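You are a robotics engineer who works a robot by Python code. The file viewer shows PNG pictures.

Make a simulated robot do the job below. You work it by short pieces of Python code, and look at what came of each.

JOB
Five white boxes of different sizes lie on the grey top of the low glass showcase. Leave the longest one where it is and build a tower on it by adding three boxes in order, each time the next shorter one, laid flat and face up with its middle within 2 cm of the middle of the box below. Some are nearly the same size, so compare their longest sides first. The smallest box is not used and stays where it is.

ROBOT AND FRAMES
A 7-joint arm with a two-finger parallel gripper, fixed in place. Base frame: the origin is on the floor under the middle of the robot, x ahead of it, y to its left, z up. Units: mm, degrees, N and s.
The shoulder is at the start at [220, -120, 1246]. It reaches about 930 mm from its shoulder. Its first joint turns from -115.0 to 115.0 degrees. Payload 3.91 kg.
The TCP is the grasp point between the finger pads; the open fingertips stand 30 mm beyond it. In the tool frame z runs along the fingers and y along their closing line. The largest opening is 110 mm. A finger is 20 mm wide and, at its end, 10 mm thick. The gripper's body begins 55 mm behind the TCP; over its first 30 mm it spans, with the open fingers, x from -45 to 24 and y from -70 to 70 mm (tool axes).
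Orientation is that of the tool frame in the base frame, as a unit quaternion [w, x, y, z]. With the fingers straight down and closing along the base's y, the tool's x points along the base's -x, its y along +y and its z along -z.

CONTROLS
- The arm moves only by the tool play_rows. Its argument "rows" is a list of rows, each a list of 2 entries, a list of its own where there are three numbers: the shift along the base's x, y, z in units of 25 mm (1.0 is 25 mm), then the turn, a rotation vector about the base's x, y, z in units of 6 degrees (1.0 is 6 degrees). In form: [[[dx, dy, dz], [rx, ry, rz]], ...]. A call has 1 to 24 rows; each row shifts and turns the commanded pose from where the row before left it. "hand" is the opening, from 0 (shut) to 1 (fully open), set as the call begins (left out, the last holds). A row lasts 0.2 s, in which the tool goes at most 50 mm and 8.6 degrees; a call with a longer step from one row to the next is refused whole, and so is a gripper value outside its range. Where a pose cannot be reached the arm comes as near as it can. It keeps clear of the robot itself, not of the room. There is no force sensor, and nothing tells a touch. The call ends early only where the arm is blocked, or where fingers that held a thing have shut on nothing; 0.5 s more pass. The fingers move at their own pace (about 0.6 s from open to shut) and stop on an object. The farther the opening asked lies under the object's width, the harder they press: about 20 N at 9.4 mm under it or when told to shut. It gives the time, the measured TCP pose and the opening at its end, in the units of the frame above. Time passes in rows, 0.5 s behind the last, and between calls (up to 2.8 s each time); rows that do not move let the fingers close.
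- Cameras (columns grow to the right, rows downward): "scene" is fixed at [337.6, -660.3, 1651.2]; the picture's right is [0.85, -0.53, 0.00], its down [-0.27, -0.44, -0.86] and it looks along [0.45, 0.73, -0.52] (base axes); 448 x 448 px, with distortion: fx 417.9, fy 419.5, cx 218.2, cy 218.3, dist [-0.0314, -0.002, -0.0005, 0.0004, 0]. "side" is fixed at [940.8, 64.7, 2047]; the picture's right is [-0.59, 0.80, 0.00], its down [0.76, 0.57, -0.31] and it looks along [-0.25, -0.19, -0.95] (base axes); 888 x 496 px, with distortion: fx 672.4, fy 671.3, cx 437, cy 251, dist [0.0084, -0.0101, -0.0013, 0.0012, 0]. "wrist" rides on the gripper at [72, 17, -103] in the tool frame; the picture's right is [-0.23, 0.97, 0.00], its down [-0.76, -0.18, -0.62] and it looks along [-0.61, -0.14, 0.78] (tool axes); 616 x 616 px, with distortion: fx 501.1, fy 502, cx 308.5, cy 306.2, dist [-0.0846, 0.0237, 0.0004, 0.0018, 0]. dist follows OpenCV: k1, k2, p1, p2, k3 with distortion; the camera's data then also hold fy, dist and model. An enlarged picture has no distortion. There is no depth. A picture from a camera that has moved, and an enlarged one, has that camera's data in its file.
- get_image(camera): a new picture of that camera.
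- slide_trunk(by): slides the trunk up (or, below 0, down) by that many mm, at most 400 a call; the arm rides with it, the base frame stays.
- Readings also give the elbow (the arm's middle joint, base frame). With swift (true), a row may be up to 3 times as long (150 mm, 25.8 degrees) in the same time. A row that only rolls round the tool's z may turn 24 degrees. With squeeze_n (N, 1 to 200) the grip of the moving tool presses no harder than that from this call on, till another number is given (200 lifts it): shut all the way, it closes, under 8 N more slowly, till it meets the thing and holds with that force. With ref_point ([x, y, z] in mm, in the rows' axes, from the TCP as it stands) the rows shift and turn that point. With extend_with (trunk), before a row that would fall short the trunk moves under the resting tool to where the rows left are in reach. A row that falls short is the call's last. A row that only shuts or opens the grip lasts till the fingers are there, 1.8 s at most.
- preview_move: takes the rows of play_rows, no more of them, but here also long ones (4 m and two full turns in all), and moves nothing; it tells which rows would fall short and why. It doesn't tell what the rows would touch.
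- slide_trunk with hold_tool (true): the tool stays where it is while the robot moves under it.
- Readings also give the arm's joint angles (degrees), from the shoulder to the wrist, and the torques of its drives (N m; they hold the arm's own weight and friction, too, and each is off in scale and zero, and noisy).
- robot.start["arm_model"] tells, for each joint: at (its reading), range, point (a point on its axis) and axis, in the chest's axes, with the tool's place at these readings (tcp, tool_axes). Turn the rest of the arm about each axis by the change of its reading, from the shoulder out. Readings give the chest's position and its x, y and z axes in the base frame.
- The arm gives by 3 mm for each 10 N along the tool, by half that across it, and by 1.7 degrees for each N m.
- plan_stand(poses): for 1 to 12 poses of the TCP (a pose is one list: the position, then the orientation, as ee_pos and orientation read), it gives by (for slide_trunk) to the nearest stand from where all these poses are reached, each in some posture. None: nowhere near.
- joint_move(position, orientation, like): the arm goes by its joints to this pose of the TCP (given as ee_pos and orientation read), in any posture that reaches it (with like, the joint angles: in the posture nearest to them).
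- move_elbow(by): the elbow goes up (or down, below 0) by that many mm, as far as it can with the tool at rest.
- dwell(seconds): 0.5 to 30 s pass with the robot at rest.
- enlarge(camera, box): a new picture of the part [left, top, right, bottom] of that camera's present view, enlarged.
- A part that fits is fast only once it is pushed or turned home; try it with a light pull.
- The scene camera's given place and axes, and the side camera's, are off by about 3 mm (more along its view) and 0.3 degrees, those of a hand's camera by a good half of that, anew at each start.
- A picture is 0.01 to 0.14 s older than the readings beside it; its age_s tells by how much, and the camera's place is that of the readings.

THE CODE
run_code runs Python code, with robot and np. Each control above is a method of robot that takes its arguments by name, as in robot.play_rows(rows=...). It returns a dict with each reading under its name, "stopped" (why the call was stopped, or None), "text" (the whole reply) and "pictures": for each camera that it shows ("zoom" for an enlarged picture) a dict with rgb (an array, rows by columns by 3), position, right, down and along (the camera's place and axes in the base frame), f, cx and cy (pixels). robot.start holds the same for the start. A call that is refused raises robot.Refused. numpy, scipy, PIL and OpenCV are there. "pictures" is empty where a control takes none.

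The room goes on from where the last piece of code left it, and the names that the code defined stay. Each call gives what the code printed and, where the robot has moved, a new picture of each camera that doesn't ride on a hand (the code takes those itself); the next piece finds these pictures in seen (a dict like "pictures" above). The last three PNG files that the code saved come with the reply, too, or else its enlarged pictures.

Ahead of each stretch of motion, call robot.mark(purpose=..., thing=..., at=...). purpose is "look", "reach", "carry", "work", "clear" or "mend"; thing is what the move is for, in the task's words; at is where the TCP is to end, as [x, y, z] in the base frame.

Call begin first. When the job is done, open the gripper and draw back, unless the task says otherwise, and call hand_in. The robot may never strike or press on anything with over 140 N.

Request:
begin()

```text
The code runs in /workdir/runs/start0.
time_s: 0.0
ee_pos: [534.5, -157.4, 1346.6]
orientation: [-0.001, 0.0, 1.0, 0.001]
grip_width: 110.0
joint angles: [-5.8, -8.4, -11.2, 117.6, -1.7, 70.6, -4.7]
joint torques: [0.08, -6.24, 0.21, -7.46, 0.03, 0.0, 0.02]
elbow: [201.5, -128.5, 1627.9]
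trunk travel left (down, up): [-821.0, 169.0]
chest position: [220.3, 0.3, 1245.1]
chest axes: [[1.0, -0.0002, -0.0006], [0.0002, 1.0, 0.0005], [0.0006, -0.0005, 1.0]]
at 0 s; pictures: scene, side
```

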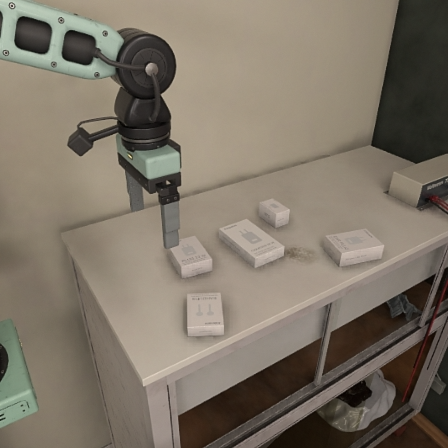

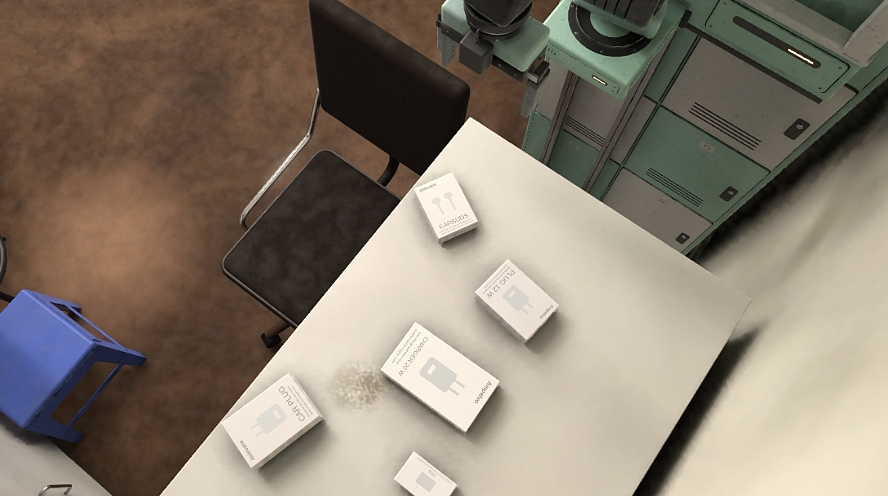

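```python
import numpy as np, cv2
from PIL import Image
print(robot.start.keys())
for k,v in robot.start.items():
    if k not in('pictures',): print(k, v)
for c,p in robot.start['pictures'].items():
    print(c,{k:v for k,v in p.items() if k!='rgb'})
r=robot.enlarge(camera='side',box=[200,150,600,496])
print(r['text'])
print({k:(v if k!='rgb' else v.shape) for k,v in r['pictures']['zoom'].items()})
r=robot.enlarge(camera='scene',box=[150,150,400,400])
print({k:(v if k!='rgb' else v.shape) for k,v in r['pictures']['zoom'].items()})
```

```text
dict_keys(['stopped', 'text', 'time_s', 'ee_pos', 'orientation', 'grip_width', 'joint angles', 'joint torques', 'elbow', 'trunk travel left (down, up)', 'chest position', 'chest axes', 'pictures', 'arm_model'])
stopped None
text time_s: 0.0
ee_pos: [534.5, -157.4, 1346.6]
orientation: [-0.001, 0.0, 1.0, 0.001]
grip_width: 110.0
joint angles: [-5.8, -8.4, -11.2, 117.6, -1.7, 70.6, -4.7]
joint torques: [0.08, -6.24, 0.21, -7.46, 0.03, 0.0, 0.02]
elbow: [201.5, -128.5, 1627.9]
trunk travel left (down, up): [-821.0, 169.0]
chest position: [220.3, 0.3, 1245.1]
chest axes: [[1.0, -0.0002, -0.0006], [0.0002, 1.0, 0.0005], [0.0006, -0.0005, 1.0]]
time_s 0.0
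ee_pos [534.5, -157.4, 1346.6]
orientation [-0.001, 0.0, 1.0, 0.001]
grip_width 110.0
joint angles [-5.8, -8.4, -11.2, 117.6, -1.7, 70.6, -4.7]
joint torques [0.08, -6.24, 0.21, -7.46, 0.03, 0.0, 0.02]
elbow [201.5, -128.5, 1627.9]
trunk travel left (down, up) [-821.0, 169.0]
chest position [220.3, 0.3, 1245.1]
chest axes [[1.0, -0.0002, -0.0006], [0.0002, 1.0, 0.0005], [0.0006, -0.0005, 1.0]]
arm_model {'at': [-5.78, -8.41, -11.15, 117.63, -1.72, 70.63, -4.67], 'range': [[-112.0, 112.0], [-18.0, 155.0], [-147.0, 147.0], [2.0, 147.0], [-164.0, 164.0], [-115.0, 115.0], [-172.0, 172.0]], 'point': [[-0.7, -119.4, -99.6], [-0.8, -119.3, 0.4], [-17.5, -120.9, 113.7], [-19.1, -128.3, 383.4], [95.2, -138.8, 383.4], [311.6, -156.6, 307.2], [311.7, -156.6, 237.2]], 'axis': [[0.0006, -0.0005, -1.0], [-0.1008, 0.9949, -0.0006], [-0.1461, -0.0142, 0.9892], [0.0915, 0.9954, 0.0278], [0.9405, -0.0772, -0.331], [0.0816, 0.9967, -0.0006], [0.0006, -0.0007, -1.0]], 'slides': [False, False, False, False, False, False, False], 'tcp': [311.7, -156.7, 102.2], 'tool_axes': [[-1.0, 0.0002, -0.0006], [0.0002, 1.0, -0.0007], [0.0006, -0.0007, -1.0]]}
scene {'position': array([ 337.6, -660.3, 1651.2]), 'right': array([ 0.8481, -0.5298,  0.    ]), 'down': array([-0.2738, -0.4384, -0.8561]), 'along': array([ 0.4535,  0.7261, -0.5169]), 'f': 417.9, 'cx': 218.2, 'cy': 218.3, 'fy': 419.5, 'dist': array([-0.0314, -0.002 , -0.0005,  0.0004,  0.    ]), 'model': 'radial', 'age_s': 0.027}
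wrist {'position': array([ 460.5, -140.6, 1450.5]), 'right': array([0.2259, 0.9742, 0.0011]), 'down': array([ 0.7622, -0.1775,  0.6225]), 'along': array([ 0.6067, -0.1399, -0.7826]), 'f': 501.1, 'cx': 308.5, 'cy': 306.2, 'fy': 502.0, 'dist': array([-0.0846,  0.0237,  0.0004,  0.0018,  0.    ]), 'model': 'radial', 'age_s': 0.04}
side {'position': array([ 940.8,   64.7, 2047. ]), 'right': array([-0.595 ,  0.8037,  0.    ]), 'down': array([ 0.7637,  0.5654, -0.3115]), 'along': array([-0.2504, -0.1854, -0.9502]), 'f': 672.4, 'cx': 437.0, 'cy': 251.0, 'fy': 671.3, 'dist': array([ 0.0084, -0.0101, -0.0013,  0.0012,  0.    ]), 'model': 'radial', 'age_s': 0.022}
1.44 times; it has an f, cx and cy of its own
{'position': array([ 940.8,   64.7, 2047. ]), 'right': array([-0.595 ,  0.8037,  0.    ]), 'down': array([ 0.7637,  0.5654, -0.3115]), 'along': array([-0.2504, -0.1854, -0.9502]), 'f': 966.2, 'cx': 497.3, 'cy': 145.2, 'age_s': 0.022, 'rgb': (498, 888, 3)}
{'position': array([ 337.6, -660.3, 1651.2]), 'right': array([ 0.8481, -0.5298,  0.    ]), 'down': array([-0.2738, -0.4384, -0.8561]), 'along': array([ 0.4535,  0.7261, -0.5169]), 'f': 740.6, 'cx': 121.7, 'cy': 122.1, 'age_s': 0.027, 'rgb': (448, 448, 3)}
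at 0 s; pictures: 002_zoom.png, 003_zoom.png
```

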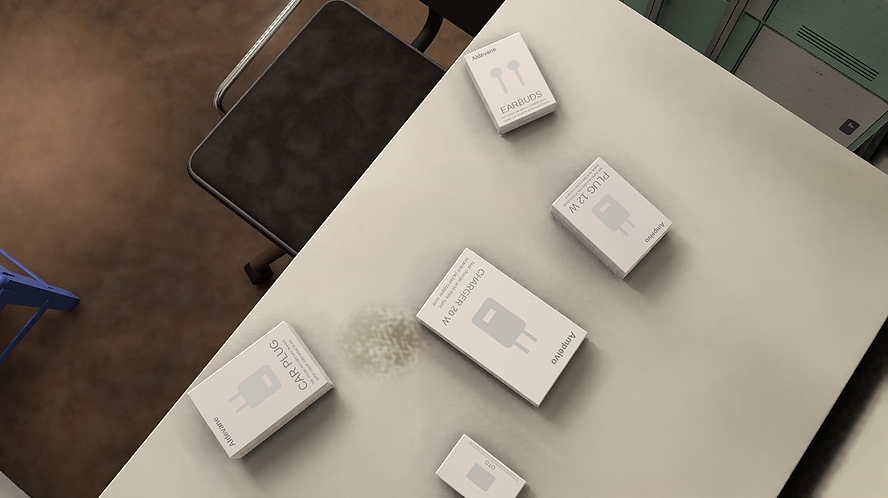

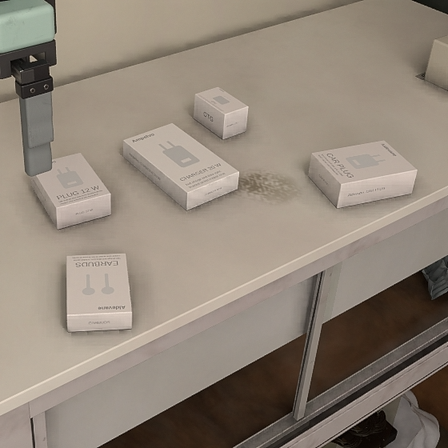

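```python
Z={}
def zoom(cam,box,name):
    r=robot.enlarge(camera=cam,box=box)
    p=r['pictures']['zoom']; Z[name]=p
    Image.fromarray(p['rgb']).save(name+'.png')
    print(name,p['f'],p['cx'],p['cy'],p['rgb'].shape)
    return p
w=robot.get_image(camera='wrist')['pictures']['wrist']
Image.fromarray(w['rgb']).save('w0.png'); Z['w0']=w
zoom('side',[370,165,520,250],'s_ear')
zoom('side',[440,255,600,350],'s_plug')
```

```text
s_ear 3937.9 397.1 504.0 (498, 888, 3)
s_plug 3519.5 9.9 -21.0 (498, 888, 3)
at 0 s; pictures: w0.png, s_ear.png, s_plug.png
```

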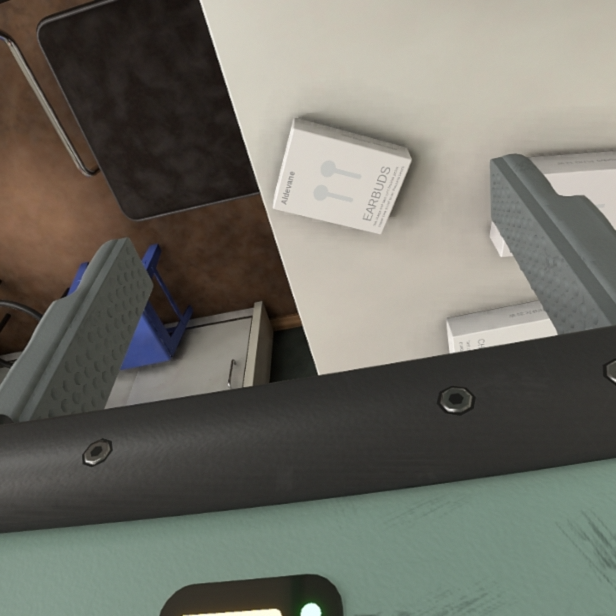

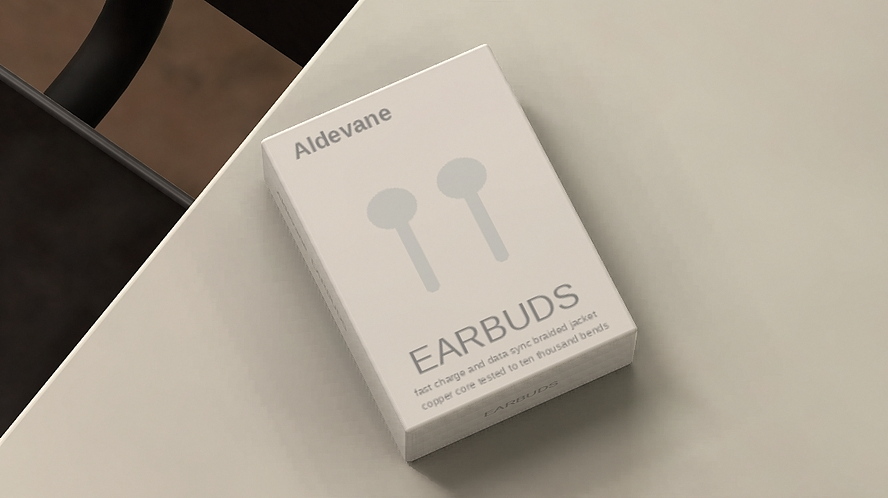

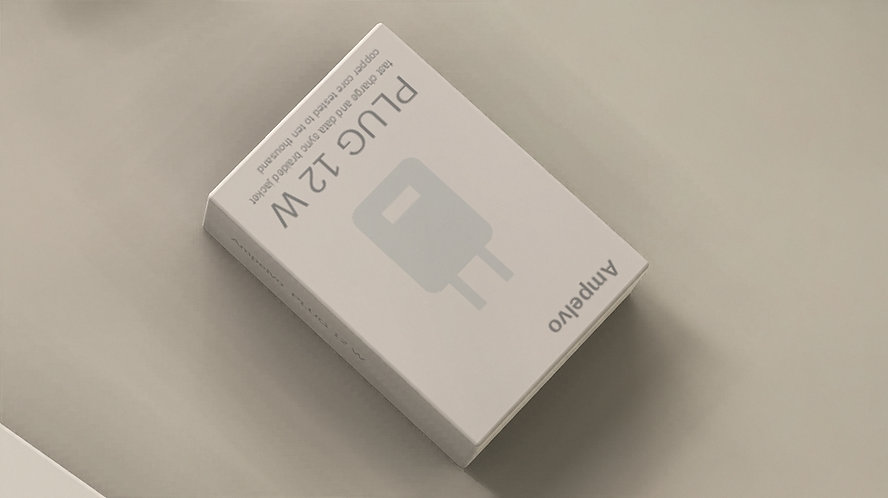

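```python
zoom('side',[340,315,550,440],'s_chg')
zoom('side',[180,365,370,475],'s_car')
zoom('side',[350,410,500,496],'s_otg')
```

```text
s_chg 2674.0 412.4 -255.1 (498, 888, 3)
s_car 3035.7 1176.1 -516.1 (498, 888, 3)
s_otg 3885.7 513.7 -920.8 (498, 888, 3)
at 0 s; pictures: s_chg.png, s_car.png, s_otg.png
```

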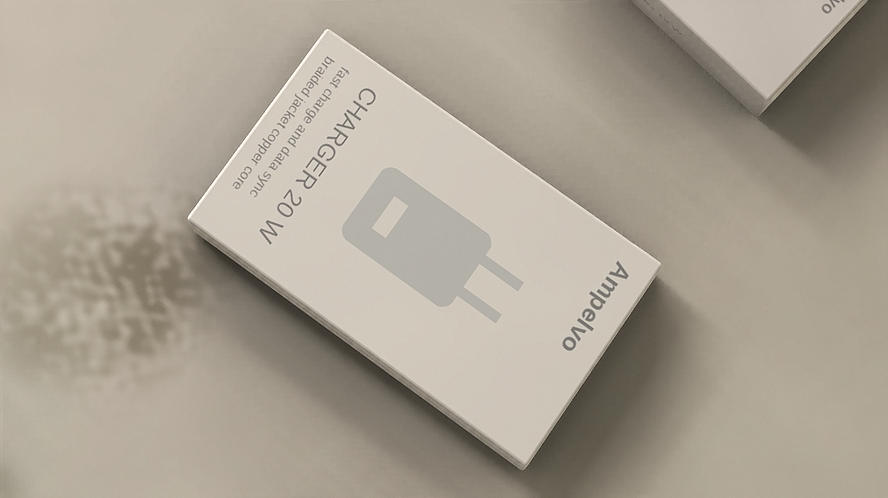

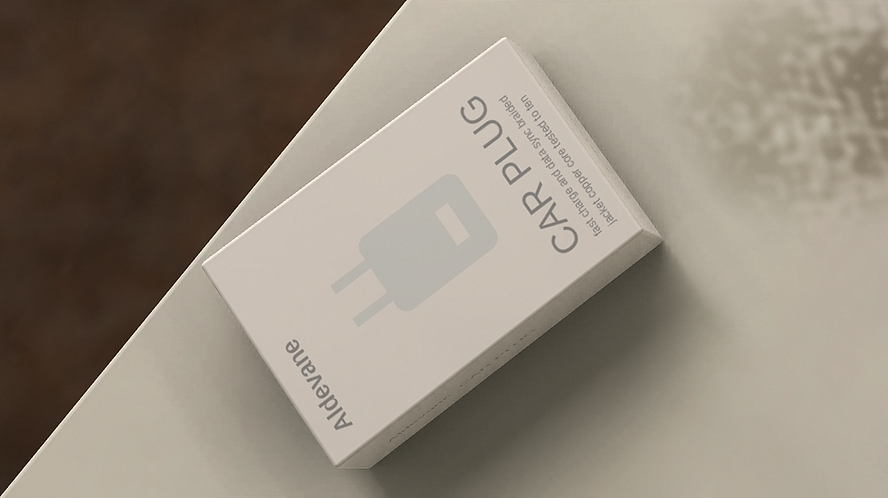

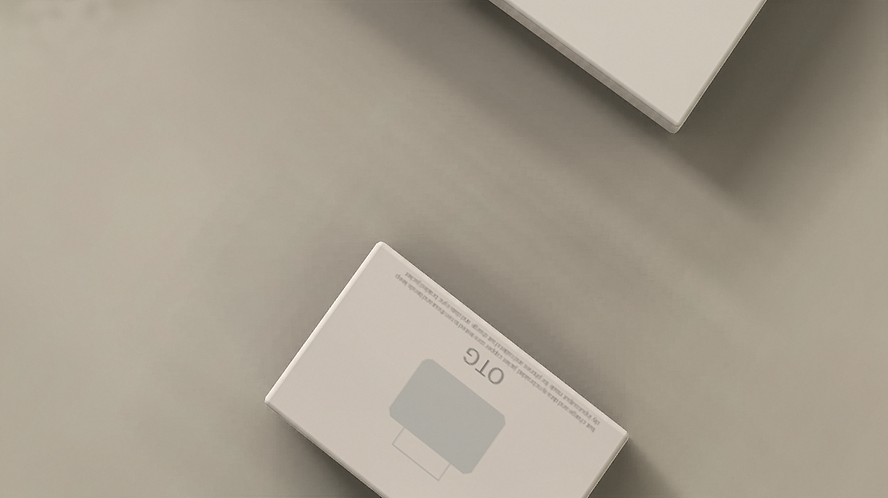

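```python
zoom('scene',[168,277,243,352],'c_ear')
zoom('scene',[153,220,228,295],'c_plug')
zoom('scene',[212,204,292,284],'c_chg')
```

```text
c_ear 2486.8 300.1 -348.3 (448, 448, 3)
c_plug 2492.4 389.7 -9.6 (448, 448, 3)
c_chg 2335.3 34.7 80.4 (448, 448, 3)
at 0 s; pictures: c_ear.png, c_plug.png, c_chg.png
```

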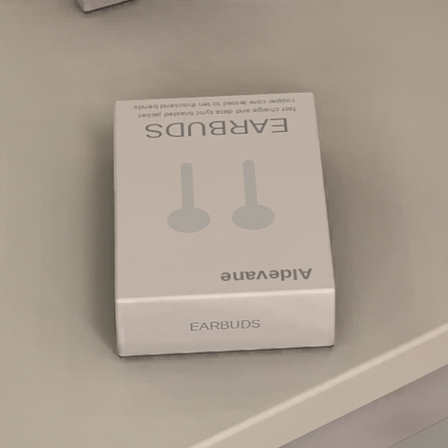

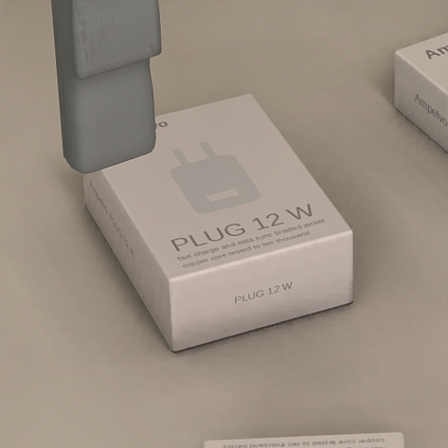

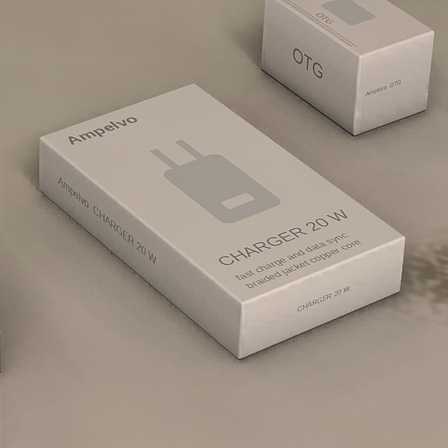

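```python
zoom('scene',[315,210,390,285],'c_car')
zoom('scene',[237,175,312,250],'c_otg')
zoom('wrist',[260,90,430,260],'w_ear')
```

```text
c_car 2467.5 -572.4 50.9 (448, 448, 3)
c_otg 2489.6 -111.9 258.3 (448, 448, 3)
w_ear 1774.2 176.6 779.4 (616, 616, 3)
at 0 s; pictures: c_car.png, c_otg.png, w_ear.png
```

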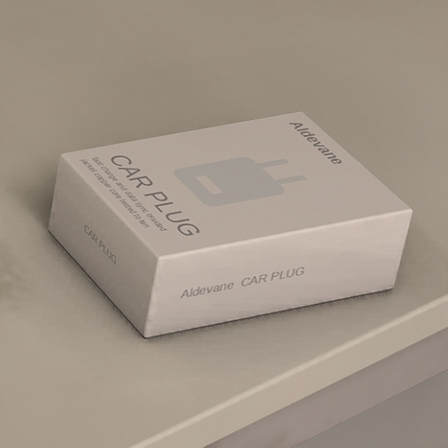

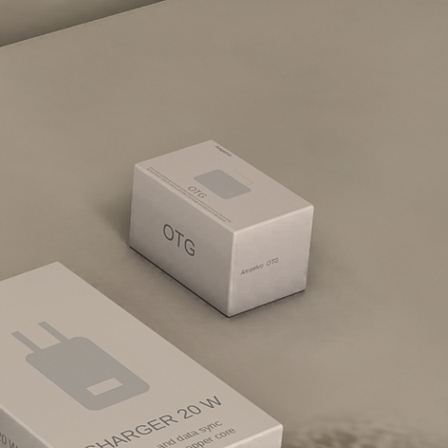

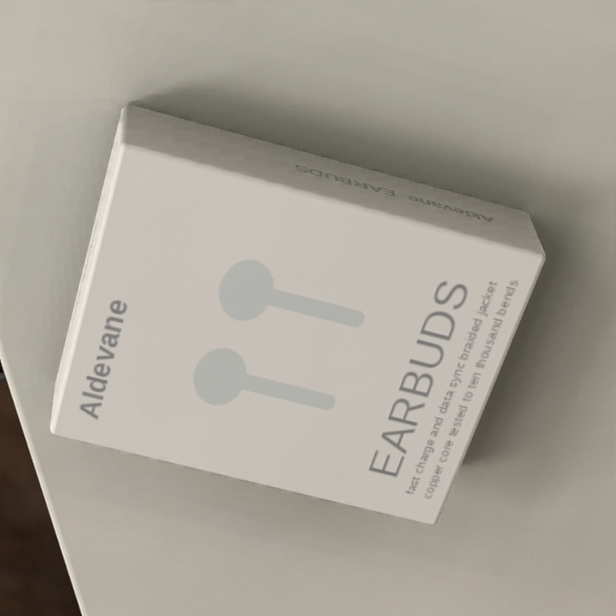

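```python
from scipy.optimize import least_squares
from scipy.spatial.transform import Rotation as Rot
obs={
'ear':{'s_ear':{'TL':(261,141),'TR':(487,43),'BR':(637,328),'BL':(406,431),'bBL':(407,462),'bBR':(634,363)},
       'c_ear':{'TL':(335,289),'TR':(116,299),'BR':(114,100),'BL':(314,92),'bTL':(333,346),'bTR':(119,357)},
       'w_ear':{'TL':(50,433),'TR':(122,142),'BR':(546,257),'BL':(435,524),'bTR':(128,101),'bBR':(529,211)}},
'plug':{'s_plug':{'TL':(649,264),'TR':(477,446),'BR':(208,197),'BL':(380,22),'bBR':(203,231),'bTR':(464,468)},
        'c_plug':{'TR':(250,93),'BR':(353,232),'BL':(170,281),'bBL':(173,352),'bBR':(352,302)}},
'chg':{'s_chg':{'TL':(660,264),'TR':(523,468),'BR':(188,218),'BL':(328,29)},
       'c_chg':{'TL':(40,138),'TR':(178,76),'BR':(404,238),'BL':(241,303),'bTL':(39,190),'bBL':(240,360),'bBR':(401,291)}},
'car':{'s_car':{'BL':(643,228),'BR':(505,37),'TL':(336,466),'TR':(202,265),'bBL':(663,240),'bTL':(369,468)},
       'c_car':{'BL':(61,154),'BR':(159,257),'TR':(412,210),'TL':(297,113),'bBL':(49,231),'bBR':(146,337),'bTR':(393,288)}},
'otg':{'s_otg':{'BL':(628,433),'BR':(381,241),'TR':(265,401)},
       'c_otg':{'BL':(135,164),'BR':(233,231),'TR':(313,206),'TL':(212,140),'bBL':(130,247),'bBR':(229,317),'bTR':(305,289)}}}
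def corner(b,zt,n):
    x,y,a,L,W,H=b   # a: direction bottom->top of print
    u=np.array([np.cos(a),np.sin(a)]); r=np.array([u[1],-u[0]])
    z=zt+(0 if n[0]=='b' else H); n=n[-2:]
    p=np.array([x,y])+u*L/2*(1 if n[0]=='T' else -1)+r*W/2*(1 if n[1]=='R' else -1)
    return np.array([p[0],p[1],z])
def proj(p,X,d=np.zeros(6)):
    R=Rot.from_rotvec(np.radians(d[3:])).as_matrix()
    v=np.asarray(X,float)-(p['position']+d[:3])
    M=np.array([R@p['right'],R@p['down'],R@p['along']])
    c=M@v; x,y=c[0]/c[2],c[1]/c[2]
    if 'dist' in p:
        k1,k2,p1,p2,k3=p['dist']; r2=x*x+y*y; s=1+k1*r2+k2*r2*r2
        x,y=x*s+2*p1*x*y+p2*(r2+2*x*x), y*s+p1*(r2+2*y*y)+2*p2*x*y
    return np.array([p['f']*x+p['cx'],p.get('fy',p['f'])*y+p['cy']])
names=list(obs)
def unpack(v):
    return v[0],{n:v[1+6*i:7+6*i] for i,n in enumerate(names)},{c:v[31+6*i:37+6*i] for i,c in enumerate('scw')}
def res(v):
    zt,B,D=unpack(v); o=[]
    for n in names:
        for im,cs in obs[n].items():
            for k,uv in cs.items():
                o+=list((proj(Z[im],corner(B[n],zt,k),D[im[0]])-uv)/1.5)
    for c in 'scw':
        s=1 if c!='w' else .6
        o+=list(D[c][:3]/(3*s))+list(D[c][3:]/(.3*s))
    return np.array(o)
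v0=np.r_[1000,[570,-200,-2,90,60,25],[600,0,1.5,100,60,30],[770,0,1.5,140,80,30],[980,-170,0,110,80,30],[900,80,0,50,70,40],np.zeros(18)]
s=least_squares(res,v0)
zt,B,D=unpack(s.x)
cov=np.linalg.inv(s.jac.T@s.jac); sd=np.sqrt(np.diag(cov))
np.set_printoptions(precision=2,suppress=True)
print(zt,sd[0],np.sqrt(np.mean(s.fun**2)),np.abs(s.fun).max())
for i,n in enumerate(names):
    b=B[n].copy(); b[2]=np.degrees(b[2]); print(n,b,sd[1+6*i:7+6*i])
print(D)
```

```text
1077.3688640824462 2.817946212661616 1.073816649492355 8.460183838116373
ear [ 624.49 -154.7  -118.13   88.83   65.37   24.31] [1.69 1.72 0.   0.44 0.33 0.38]
plug [683.27  15.6   82.66  98.89  70.3   32.48] [1.87 1.94 0.   0.48 0.41 0.47]
chg [836.18  -7.92  91.39 144.74  82.69  27.9 ] [2.1  1.99 0.   0.68 0.49 0.44]
car [1021.72 -155.93  -15.01  108.94   72.94   36.59] [2.51 2.05 0.   0.52 0.43 0.48]
otg [960.28  59.85   0.01  43.25  69.6   42.14] [2.44 2.21 0.01 0.39 0.45 0.5 ]
{'s': array([ 0.21,  1.07,  0.05, -0.11,  0.06,  0.18]), 'c': array([-1.7 ,  0.65, -1.12, -0.07, -0.11, -0.13]), 'w': array([ 0.54, -0.62,  0.39, -0.12, -0.09,  0.01])}
at 0 s; pictures: none, as the robot has not moved
```

```python
for n in names:
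    for im,cs in obs[n].items():
        print(n,im,{k:tuple(np.round(proj(Z[im],corner(B[n],zt,k),D[im[0]])-uv,1).tolist()) for k,uv in cs.items()})
```

```text
ear s_ear {'TL': (0.4, -0.4), 'TR': (0.6, 0.1), 'BR': (0.2, 1.1), 'BL': (0.6, 0.5), 'bBL': (-0.5, 0.4), 'bBR': (-2.1, -1.0)}
ear c_ear {'TL': (-0.5, -0.3), 'TR': (-0.1, 0.6), 'BR': (0.1, -0.1), 'BL': (-1.4, -1.0), 'bTL': (0.8, 0.5), 'bTR': (-0.3, 0.5)}
ear w_ear {'TL': (0.8, -0.1), 'TR': (1.5, -0.3), 'BR': (0.4, -1.2), 'BL': (-0.2, 1.4), 'bTR': (-1.7, 0.2), 'bBR': (-1.0, 0.2)}
plug s_plug {'TL': (-0.0, -0.9), 'TR': (0.7, 0.6), 'BR': (0.5, 1.7), 'BL': (0.3, 1.2), 'bBR': (-0.6, -3.2), 'bTR': (-0.9, 0.6)}
plug c_plug {'TR': (-0.4, 0.5), 'BR': (-0.7, -1.1), 'BL': (-0.4, -0.2), 'bBL': (0.5, 1.0), 'bBR': (0.8, -0.0)}
chg s_chg {'TL': (2.9, 0.8), 'TR': (5.4, -2.9), 'BR': (0.0, 0.3), 'BL': (-1.7, -0.0)}
chg c_chg {'TL': (-2.1, -1.9), 'TR': (12.7, 6.0), 'BR': (0.1, -2.1), 'BL': (2.2, -0.2), 'bTL': (-1.3, -0.5), 'bBL': (-0.2, -0.4), 'bBR': (-2.6, 0.4)}
car s_car {'BL': (-0.8, 1.5), 'BR': (-0.5, 0.1), 'TL': (1.2, 0.5), 'TR': (0.4, -0.1), 'bBL': (-1.1, -1.1), 'bTL': (-0.1, -0.8)}
car c_car {'BL': (-0.9, 0.4), 'BR': (0.7, 1.8), 'TR': (-0.2, -0.3), 'TL': (3.0, -1.9), 'bBL': (-1.2, -0.5), 'bBR': (-1.4, 0.7), 'bTR': (-0.9, -0.7)}
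otg s_otg {'BL': (-1.9, 0.4), 'BR': (-0.5, -0.0), 'TR': (-0.5, 0.1)}
otg c_otg {'BL': (-1.2, 0.1), 'BR': (0.8, 1.3), 'TR': (-0.0, -0.8), 'TL': (-0.8, -0.6), 'bBL': (-1.3, -0.7), 'bBR': (-2.5, -0.0), 'bTR': (-0.8, -0.1)}
at 0 s; pictures: none, as the robot has not moved
```

```python
del obs['chg']['c_chg']['TR']
s=least_squares(res,s.x)
zt,B,D=unpack(s.x)
cov=np.linalg.inv(s.jac.T@s.jac); sd=np.sqrt(np.diag(cov))
print(zt,sd[0],np.sqrt(np.mean(s.fun**2)),np.abs(s.fun).max())
for i,n in enumerate(names):
    b=B[n].copy(); b[2]=np.degrees(b[2]); print(n,b,sd[1+6*i:7+6*i])
print(D)
R0=Rot.from_quat([0,1,0,0])
def ori(yaw,tilt=0):
    return Rot.from_euler('z',yaw,degrees=True)*Rot.from_euler('y',tilt,degrees=True)*R0
def q(R):
    x,y,z,w=R.as_quat(); return [w,x,y,z]
def pose(p,yaw,tilt=0): return [float(a) for a in list(p)+q(ori(yaw,tilt))]
for nm,ps in {'car':[pose([1022,-156,1112],-15),pose([1022,-156,1170],-15)],
  'place-':[pose([836,-8,1140],-88.6),pose([836,-8,1260],-88.6)],
  'place+':[pose([836,-8,1140],91.4),pose([836,-8,1260],91.4)],
  'plug':[pose([683,16,1112],-97)],'ear':[pose([624,-155,1112],-118)]}.items():
    try: print(nm,robot.plan_stand(poses=ps)['text'])
    except Exception as e: print(nm,e)
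zoom('scene',[300,120,448,268],'c_far')
```

```text
1078.3536431864036 2.8181342664502727 0.5758658130940582 2.204854035221274
ear [ 623.95 -154.65 -118.13   88.78   65.31   24.13] [1.69 1.72 0.   0.44 0.33 0.38]
plug [682.76  15.5   82.61  98.75  70.23  32.34] [1.87 1.94 0.   0.48 0.41 0.47]
chg [835.89  -8.44  90.98 143.54  83.52  27.21] [2.09 1.99 0.   0.69 0.51 0.48]
car [1020.61 -155.82  -15.02  108.72   72.79   36.63] [2.51 2.05 0.   0.52 0.43 0.48]
otg [959.34  59.65   0.04  43.11  69.51  42.28] [2.43 2.21 0.01 0.39 0.45 0.5 ]
{'s': array([ 1.09,  1.34, -0.97, -0.14,  0.17,  0.15]), 'c': array([-1.66,  0.36, -1.24, -0.02, -0.11, -0.09]), 'w': array([ 0.2 , -0.61,  0.79, -0.12, -0.09,  0.01])}
car by: None
place- by: 100.0
place+ by: 100.0
plug by: 0.0
ear by: 0.0
c_far 1244.1 -243.8 296.6 (448, 448, 3)
at 0 s; pictures: scene, side, c_far.png
```

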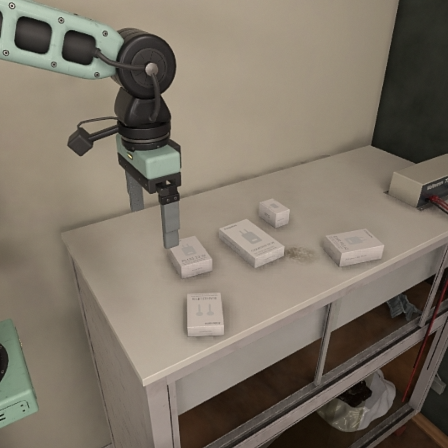

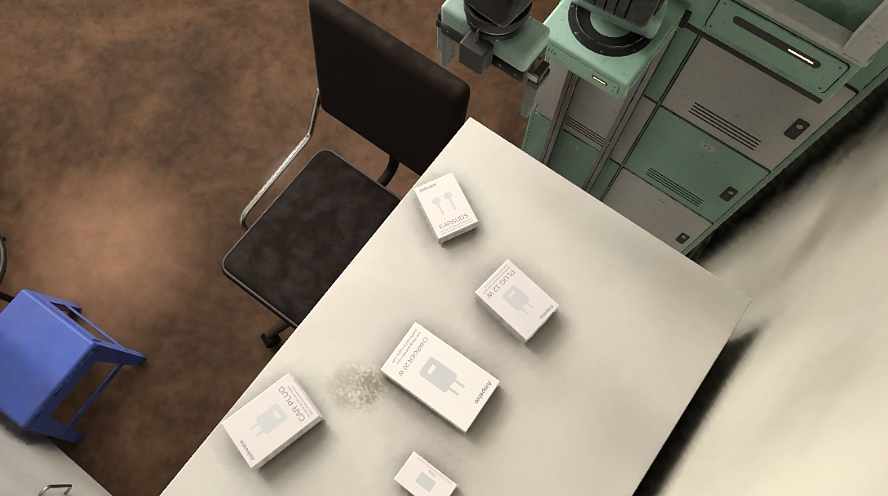

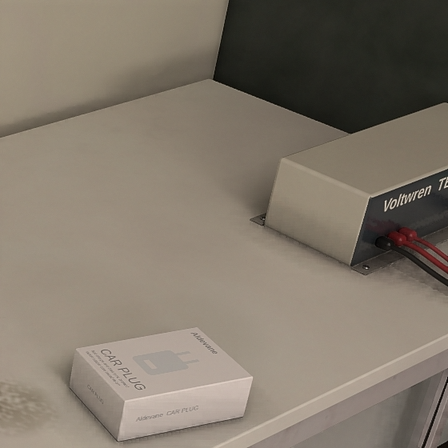

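```python
def ori(yaw,tilt=0):
    return Rot.from_euler('z',yaw,degrees=True)*Rot.from_euler('y',-tilt,degrees=True)*R0
def mkrows(states):
    rows=[]
    for a,b in zip(states[:-1],states[1:]):
        dp=(np.array(b[:3])-np.array(a[:3]))/25
        dr=np.degrees((ori(*b[3:5])*ori(*a[3:5]).inv()).as_rotvec())/6
        rows.append([dp.tolist(),dr.tolist()])
    return rows
def ray(p,uv):
    if 'dist' in p:
        K=np.array([[p['f'],0,p['cx']],[0,p['fy'],p['cy']],[0,0,1]])
        x,y=cv2.undistortPoints(np.array([[uv]],float),K,np.array(p['dist']))[0,0]
    else: x,y=(uv[0]-p['cx'])/p['f'],(uv[1]-p['cy'])/p['f']
    return p['along']+x*p['right']+y*p['down']
def onz(p,uv,z):
    d=ray(p,uv); return p['position']+d*(z-p['position'][2])/d[2]
S=robot.start['pictures']
print('table corners',onz(S['side'],(470,118),zt),onz(S['side'],(750,300),zt),onz(S['side'],(635,495),zt),onz(S['scene'],(371,146),zt))
print('inverter',onz(Z['c_far'],(265,226),zt),onz(Z['c_far'],(352,267),zt))
st=[534.5,-157.4,1346.6,0,0]
for t in (25,30,35,40):
    sts=[st,[990,-148,1180,-15,t],[1013,-154,1114,-15,t],[1005,-150,1180,-15,t],[836,0,1190,-89,t],[836,0,1141,-89,t],[836,20,1220,-89,t],[683,15,1200,-97,0],[683,15,1114,-97,0],[683,15,1210,-97,0],[836,-8,1210,-89,0],[836,-8,1270,-89,0]]
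    print(t,robot.preview_move(rows=mkrows(sts))['text'])
```

```text
table corners [ 471.32 -216.46 1078.35] [ 472.15  292.67 1078.35] [ 806.2   298.1  1078.35] [1599.79  283.33 1078.35]
inverter [1335.59   -6.74 1078.35] [1336.9  -103.29 1078.35]
25 every row is in reach
30 every row is in reach
35 every row is in reach
40 every row is in reach
at 0 s; pictures: scene, side
```

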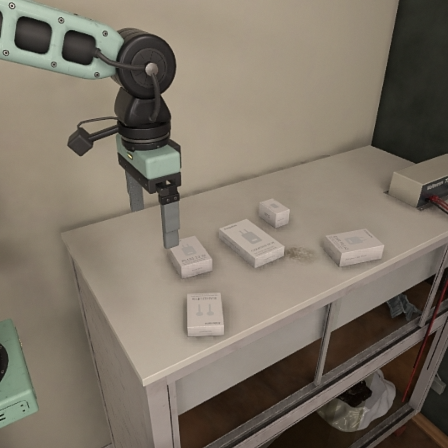

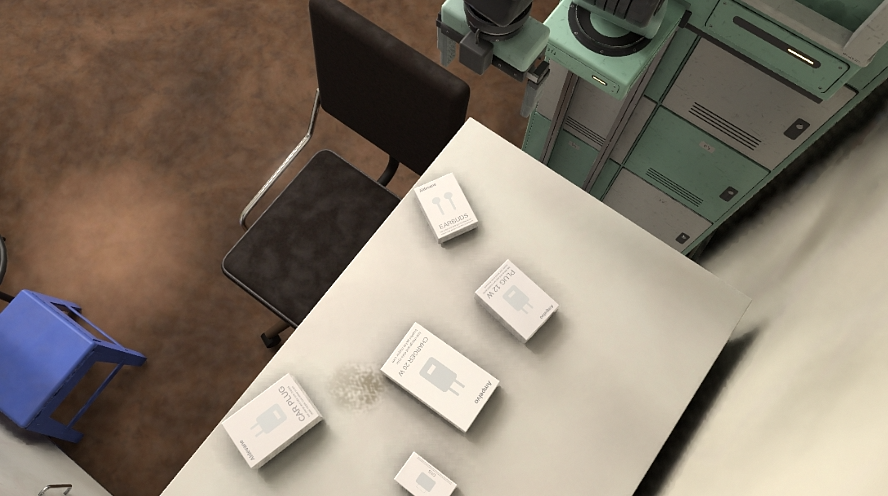

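```python
from scipy.ndimage import gaussian_filter1d
cur=np.array(st,float)
def plan(wps,vmax=40,wmax=7,blend=18,nmin=3):
    P=np.array([cur]+[np.array(w,float) for w in wps])
    seg=[max(np.linalg.norm(b[:3]-a[:3]),np.linalg.norm(b[3:]-a[3:])*vmax/wmax,1e-3) for a,b in zip(P[:-1],P[1:])]
    c=np.r_[0,np.cumsum(seg)]; n=int(c[-1])+2; ss=np.linspace(0,c[-1],n)
    Q=np.stack([np.interp(ss,c,P[:,i]) for i in range(5)],1)
    if len(P)>2:
        E=np.vstack([2*Q[0]-Q[:0:-1],Q,2*Q[-1]-Q[-2::-1]])
        Q=gaussian_filter1d(E,blend,axis=0)[n-1:2*n-1]
    d=np.maximum(np.linalg.norm(np.diff(Q[:,:3],axis=0),axis=1),np.linalg.norm(np.diff(Q[:,3:],axis=0),axis=1)*vmax/wmax)
    c=np.r_[0,np.cumsum(d)]
    for N in range(nmin,25):
        k=np.arange(N); w=np.minimum(1,np.minimum((k+.8)/3,(N-k-.3)/3.5))
        w=w/w.sum()*c[-1]
        if w.max()<=vmax: break
    t=np.r_[0,np.cumsum(w)]
    out=np.stack([np.interp(t,c,Q[:,i]) for i in range(5)],1); out[0]=P[0]; out[-1]=P[-1]
    return out
def go(wps,hand=None,**kw):
    global cur,last
    sts=plan(wps,**kw); a={} if hand is None else {'hand':hand}
    last=robot.play_rows(rows=mkrows(sts),**a); cur=sts[-1].copy()
    report(); return last
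def report():
    w,x,y,z=last['orientation']; e=np.degrees((Rot.from_quat([x,y,z,w])*ori(*cur[3:]).inv()).as_rotvec())
    print('cmd',cur,'err',np.array(last['ee_pos'])-cur[:3],e,'grip',last['grip_width'],'stopped',last['stopped'],'t',last['time_s'])
    print(last['joint angles'],last['joint torques'],last['chest position'])
def overlay(p,boxes,name,scale=1,d=np.zeros(6)):
    im=cv2.resize(p['rgb'],None,fx=scale,fy=scale,interpolation=cv2.INTER_CUBIC).copy()
    for b,z0 in boxes:
        for k in ['TL','TR','BR','BL','bTL','bTR','bBR','bBL']:
            u=(proj(p,corner(b,z0,k),d)+.5)*scale-.5
            if np.all(np.abs(u)<5000): cv2.circle(im,(int(round(u[0])),int(round(u[1]))),2,(255,0,0) if k[0]!='b' else (0,0,255),-1)
    Image.fromarray(im).save(name+'.png')
b=B['car']; ya=np.degrees(b[2]); u=np.array([np.cos(b[2]),np.sin(b[2])])
g=np.r_[b[:2]-7*u,zt+37]
pre=np.r_[g[:2]-25*u,g[2]+65]
print(g,pre)
robot.mark(purpose='reach',thing='CAR PLUG box (second longest)',at=g.tolist())
go([[*(pre[:2]-60*u),pre[2]+50,ya*.9,27],[*pre,ya,30]],hand=1,blend=30)
w=robot.get_image(camera='wrist')['pictures']['wrist']; Z['w1']=w
overlay(w,[(B['car'],zt)],'w1',1.5)
```

```text
[1013.85 -154.01 1115.35] [ 989.7  -147.53 1180.35]
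cmd [ 989.7  -147.53 1180.35  -15.02   30.  ] err [-1.2  -0.17 -1.55] [0.2  0.27 0.18] grip 110.0 stopped None t 4.5
[-5.2, 55.8, -12.1, 53.6, 3.5, 42.3, 13.8] [0.25, -25.53, -1.46, -8.25, -0.08, -0.5, 0.04] [221.6, -0.4, 1245.1]
at 5 s; pictures: scene, side, w1.png
```

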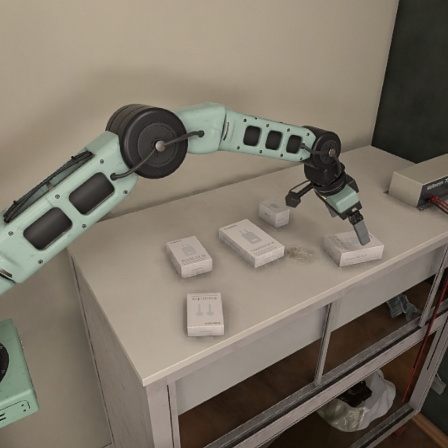

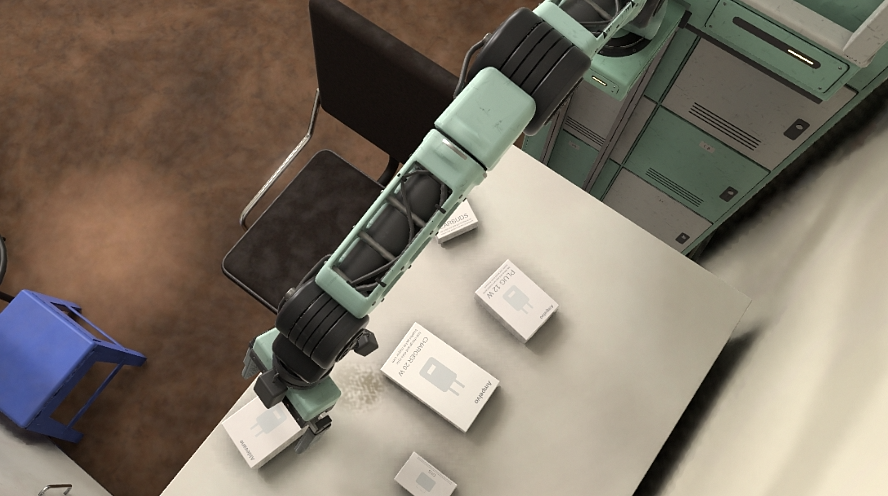

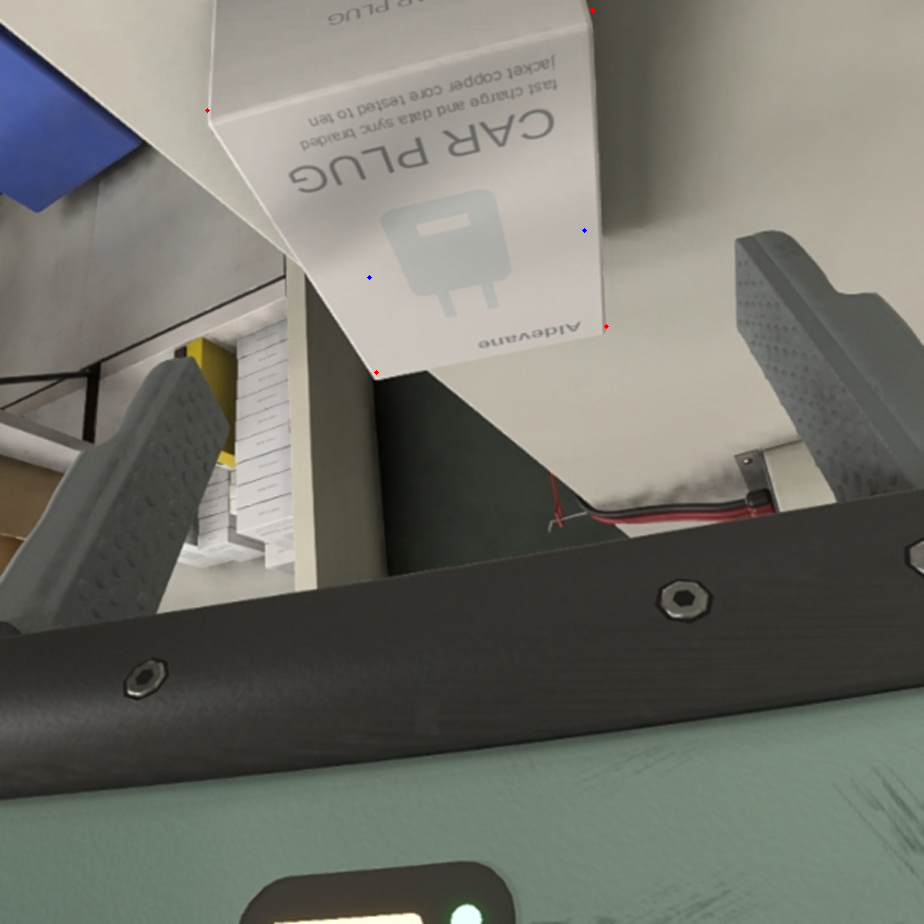

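```python
def fitw(p,b,z0,cs,scale=1.5,d=np.zeros(6)):
    def f(v):
        bb=np.r_[v[:3],b[3:]]
        return np.concatenate([(proj(p,corner(bb,v[3],k),d)+.5)*scale-.5-uv for k,uv in cs.items()])
    r=least_squares(f,np.r_[b[:3],z0]); o=r.x.copy(); o[2]=np.degrees(o[2]); print(o,r.fun); return r.x
cs={'BR':(211,123),'BL':(591,23),'TL':(604,333),'TR':(377,380)}
fitw(Z['w1'],B['car'],zt,cs); fitw(Z['w1'],B['car'],zt,cs,d=D['w'])
obs['car']['w1']={k:((u+.5)/1.5-.5,(v+.5)/1.5-.5) for k,(u,v) in cs.items()}
s=least_squares(res,s.x)
zt2,B2,D2=unpack(s.x)
print(zt2,np.abs(s.fun).max(),D2)
for n in names:
    b=B2[n].copy(); b[2]=np.degrees(b[2]); print(n,b)
```

```text
[1022.37 -156.75  -15.09 1079.53] [-0.9  -0.55  0.18  1.31  1.13 -0.04 -0.08 -1.36]
[1022.65 -157.53  -15.06 1080.73] [-1.2  -0.48  0.39  1.59  1.25 -0.22 -0.09 -1.78]
1078.658294173282 2.4354043369083533 {'s': array([ 2.54,  0.98,  2.21, -0.18,  0.06, -0.08]), 'c': array([-3.38,  0.2 ,  0.64, -0.05, -0.16, -0.31]), 'w': array([ 0.3 , -0.42, -1.02, -0.11, -0.38, -0.13])}
ear [ 625.4  -154.84 -118.33   88.75   65.39   23.93]
plug [685.04  15.49  82.38  99.02  70.42  32.35]
chg [838.48  -9.11  90.76 143.9   83.75  27.34]
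car [1023.18 -157.64  -15.24  109.05   72.81   37.3 ]
otg [962.5   58.69  -0.18  43.24  69.7   42.5 ]
at 5 s; pictures: none, as the robot has not moved
```

```python
zt,B,D=zt2,B2,D2
b=B['car']; ya=np.degrees(b[2]); u=np.array([np.cos(b[2]),np.sin(b[2])])
g=np.r_[np.array([1022.8,-157.3])-7*u,zt+37.5]+[1,0,1.2]
robot.mark(purpose='reach',thing='CAR PLUG box (second longest)',at=g.tolist())
go([[*g,ya,30]],vmax=25)
Z0=[[[0,0,0],[0,0,0]]]
if last['stopped'] is None:
    last=robot.play_rows(rows=Z0,hand=0,squeeze_n=18); report()
w=robot.get_image(camera='wrist')['pictures']['wrist']; Z['w2']=w
overlay(w,[(B['car'],zt)],'w2',1.5,D['w'])
zoom('scene',[300,185,400,285],'c2');
```

```text
cmd [1017.05 -155.46 1117.36  -15.24   30.  ] err [-1.35  1.76  1.04] [-0.07  0.09 -0.  ] grip 110.0 stopped None t 6.1
[-3.6, 65.7, -11.9, 43.6, 3.8, 42.2, 14.6] [-0.17, -26.95, -1.52, -8.06, -0.15, -0.55, 0.06] [221.7, -0.4, 1245.1]
cmd [1017.05 -155.46 1117.36  -15.24   30.  ] err [-1.05  1.76  1.04] [ 0.1   0.29 -0.09] grip 72.4 stopped None t 7.7
[-3.5, 65.9, -11.9, 43.1, 3.9, 42.7, 14.6] [0.51, -27.36, -1.11, -8.43, -0.05, -0.58, 0.0] [221.7, -0.4, 1245.1]
c2 1851.1 -362.7 149.5 (448, 448, 3)
at 8 s; pictures: scene, side, w2.png, c2.png
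```

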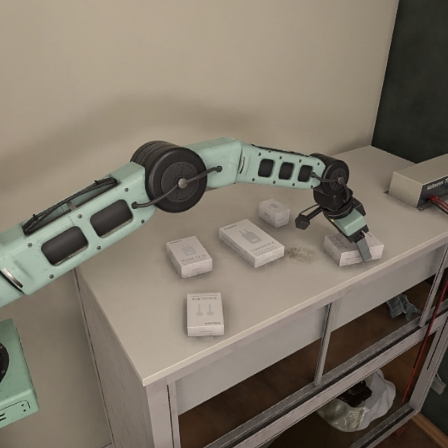

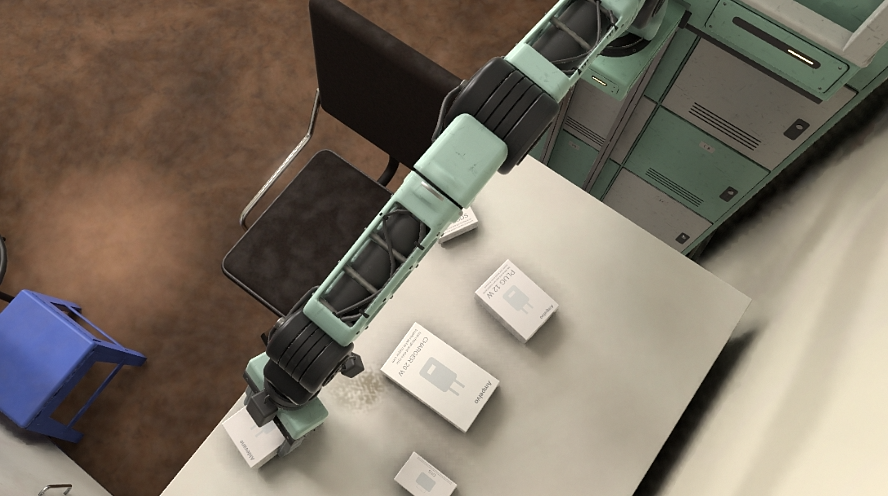

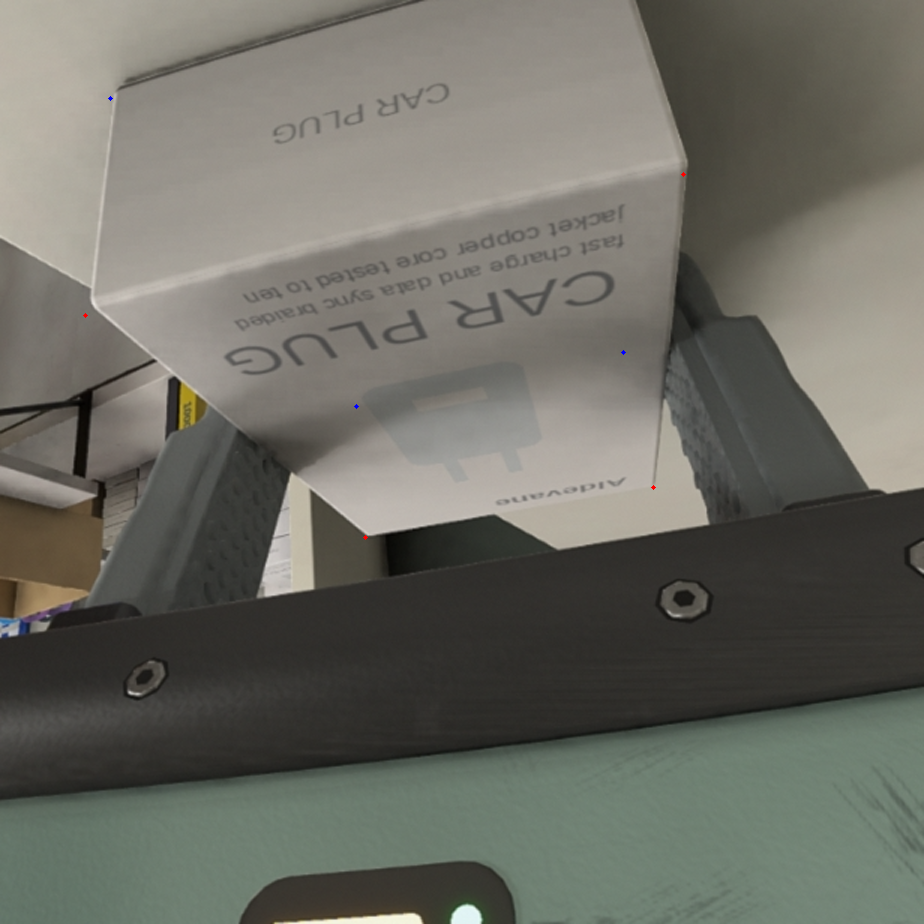

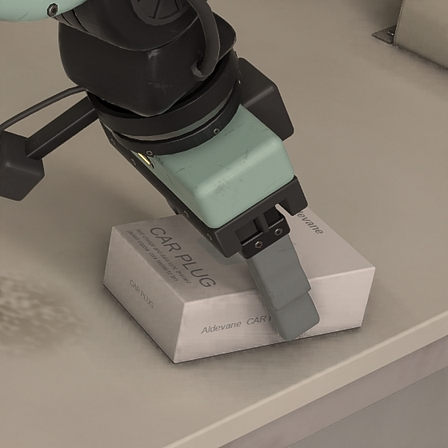

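```python
v=fitw(Z['w2'],B['car'],zt,{'BR':(92,304),'BL':(687,162),'TL':(654,486),'TR':(367,536),'bBR':(118,88)},d=D['w'])
gp=np.array(last['ee_pos']); off=float((v[:2]-gp[:2])@u); print(off)
c=B['chg']; yt=np.degrees(c[2])-180; ut=np.array([np.cos(np.radians(yt)),np.sin(np.radians(yt))])
pl=np.r_[c[:2]-off*ut,gp[2]+c[5]]
robot.mark(purpose='carry',thing='CAR PLUG box onto the longest box',at=pl.tolist())
go([[cur[0]-8,cur[1]+3,cur[2]+62,ya,30],[pl[0]+12,pl[1]-10,pl[2]+42,yt+3,30],[*pl[:2],pl[2]+18,yt,30]],blend=16)
w=robot.get_image(camera='wrist')['pictures']['wrist']; Z['w3']=w
overlay(w,[(B['chg'],zt)],'w3',1.5,D['w'])
zoom('scene',[200,180,300,280],'c3');
```

```text
[1023.32 -156.92  -15.47 1077.44] [-0.16  0.67  2.28  2.05  0.26 -4.42 -0.86 -4.13 -2.53  1.49]
7.9036189053759
cmd [ 838.37   -1.21 1163.74  -89.24   30.  ] err [-1.17 -0.29 -0.14] [0.16 0.25 0.18] grip 72.3 stopped None t 11.4
[-38.2, 59.1, -41.2, 60.3, 5.4, 74.9, 99.3] [0.57, -24.65, -4.59, -6.4, -0.63, 0.12, -0.02] [221.5, 0.1, 1245.1]
c3 1869.8 81.3 171.7 (448, 448, 3)
at 11 s; pictures: scene, side, w3.png, c3.png
```

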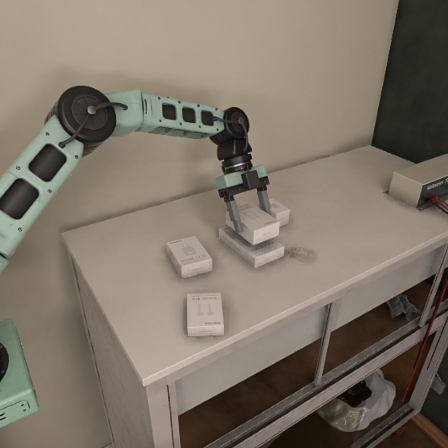

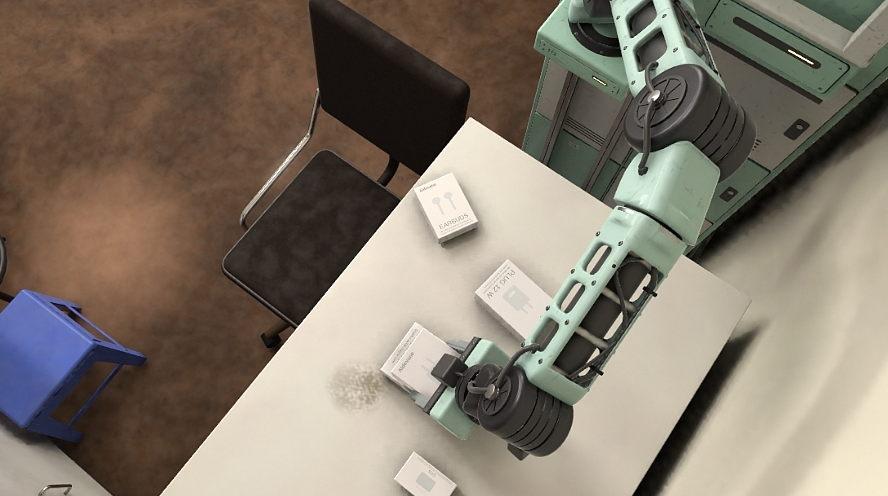

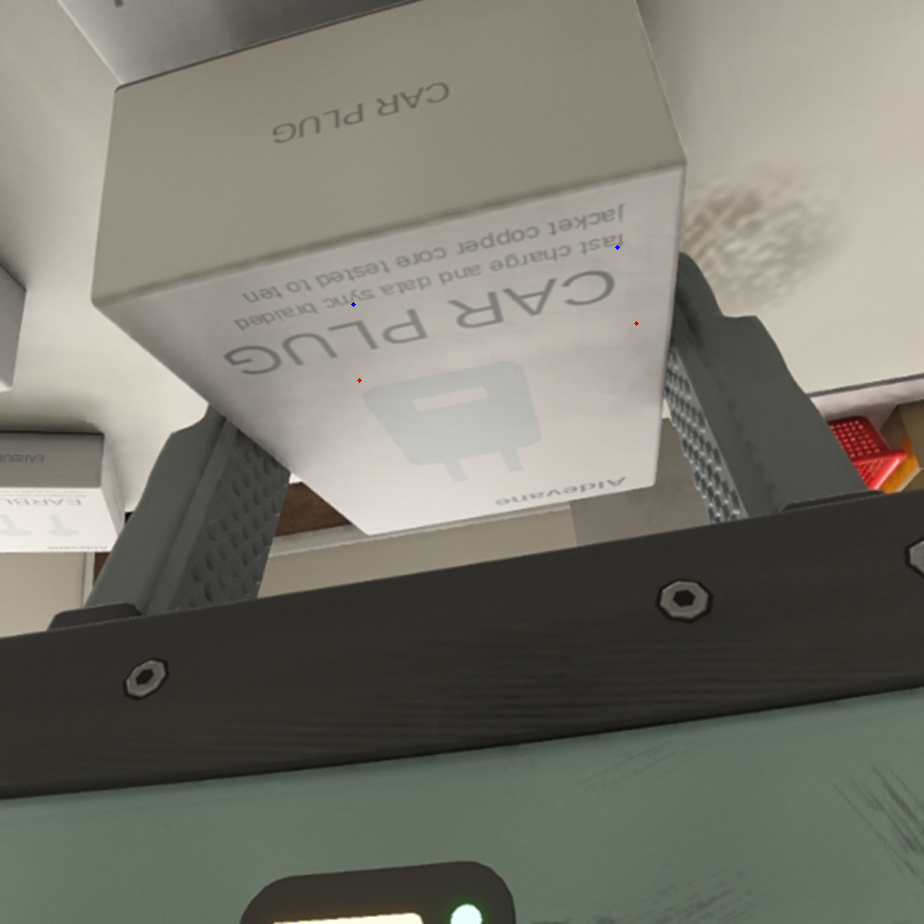

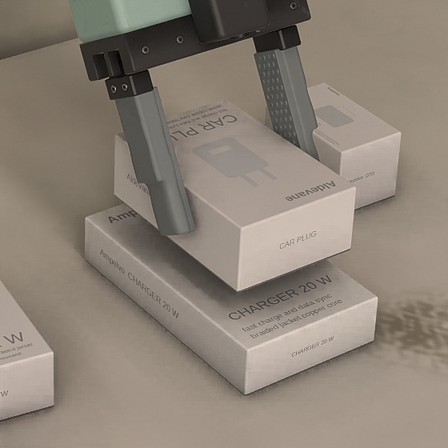

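```python
bb=np.r_[c[:2],np.radians(yt),B['car'][3:]]
fitw(Z['c3'],bb,zt+45,{'TL':(355,187),'TR':(240,231),'bTR':(238,292),'bTL':(351,246),'BR':(114,137),'bBR':(114,192)},scale=1,d=D['c'])
print(c[:2],zt+c[5])
p=zoom('side',[340,315,550,440],'s3')
overlay(p,[(bb,zt+c[5]+18)],'s3',1,D['s'])
```

```text
[ 845.11   -0.7   -88.9  1121.22] [ 0.45 -0.85  0.9  -2.09 -0.63  0.02 -1.24  1.86  0.67 -1.86 -0.17  3.16]
[838.48  -9.11] 1106.0014584646437
s3 2674.0 412.4 -255.1 (498, 888, 3)
at 11 s; pictures: s3.png
```

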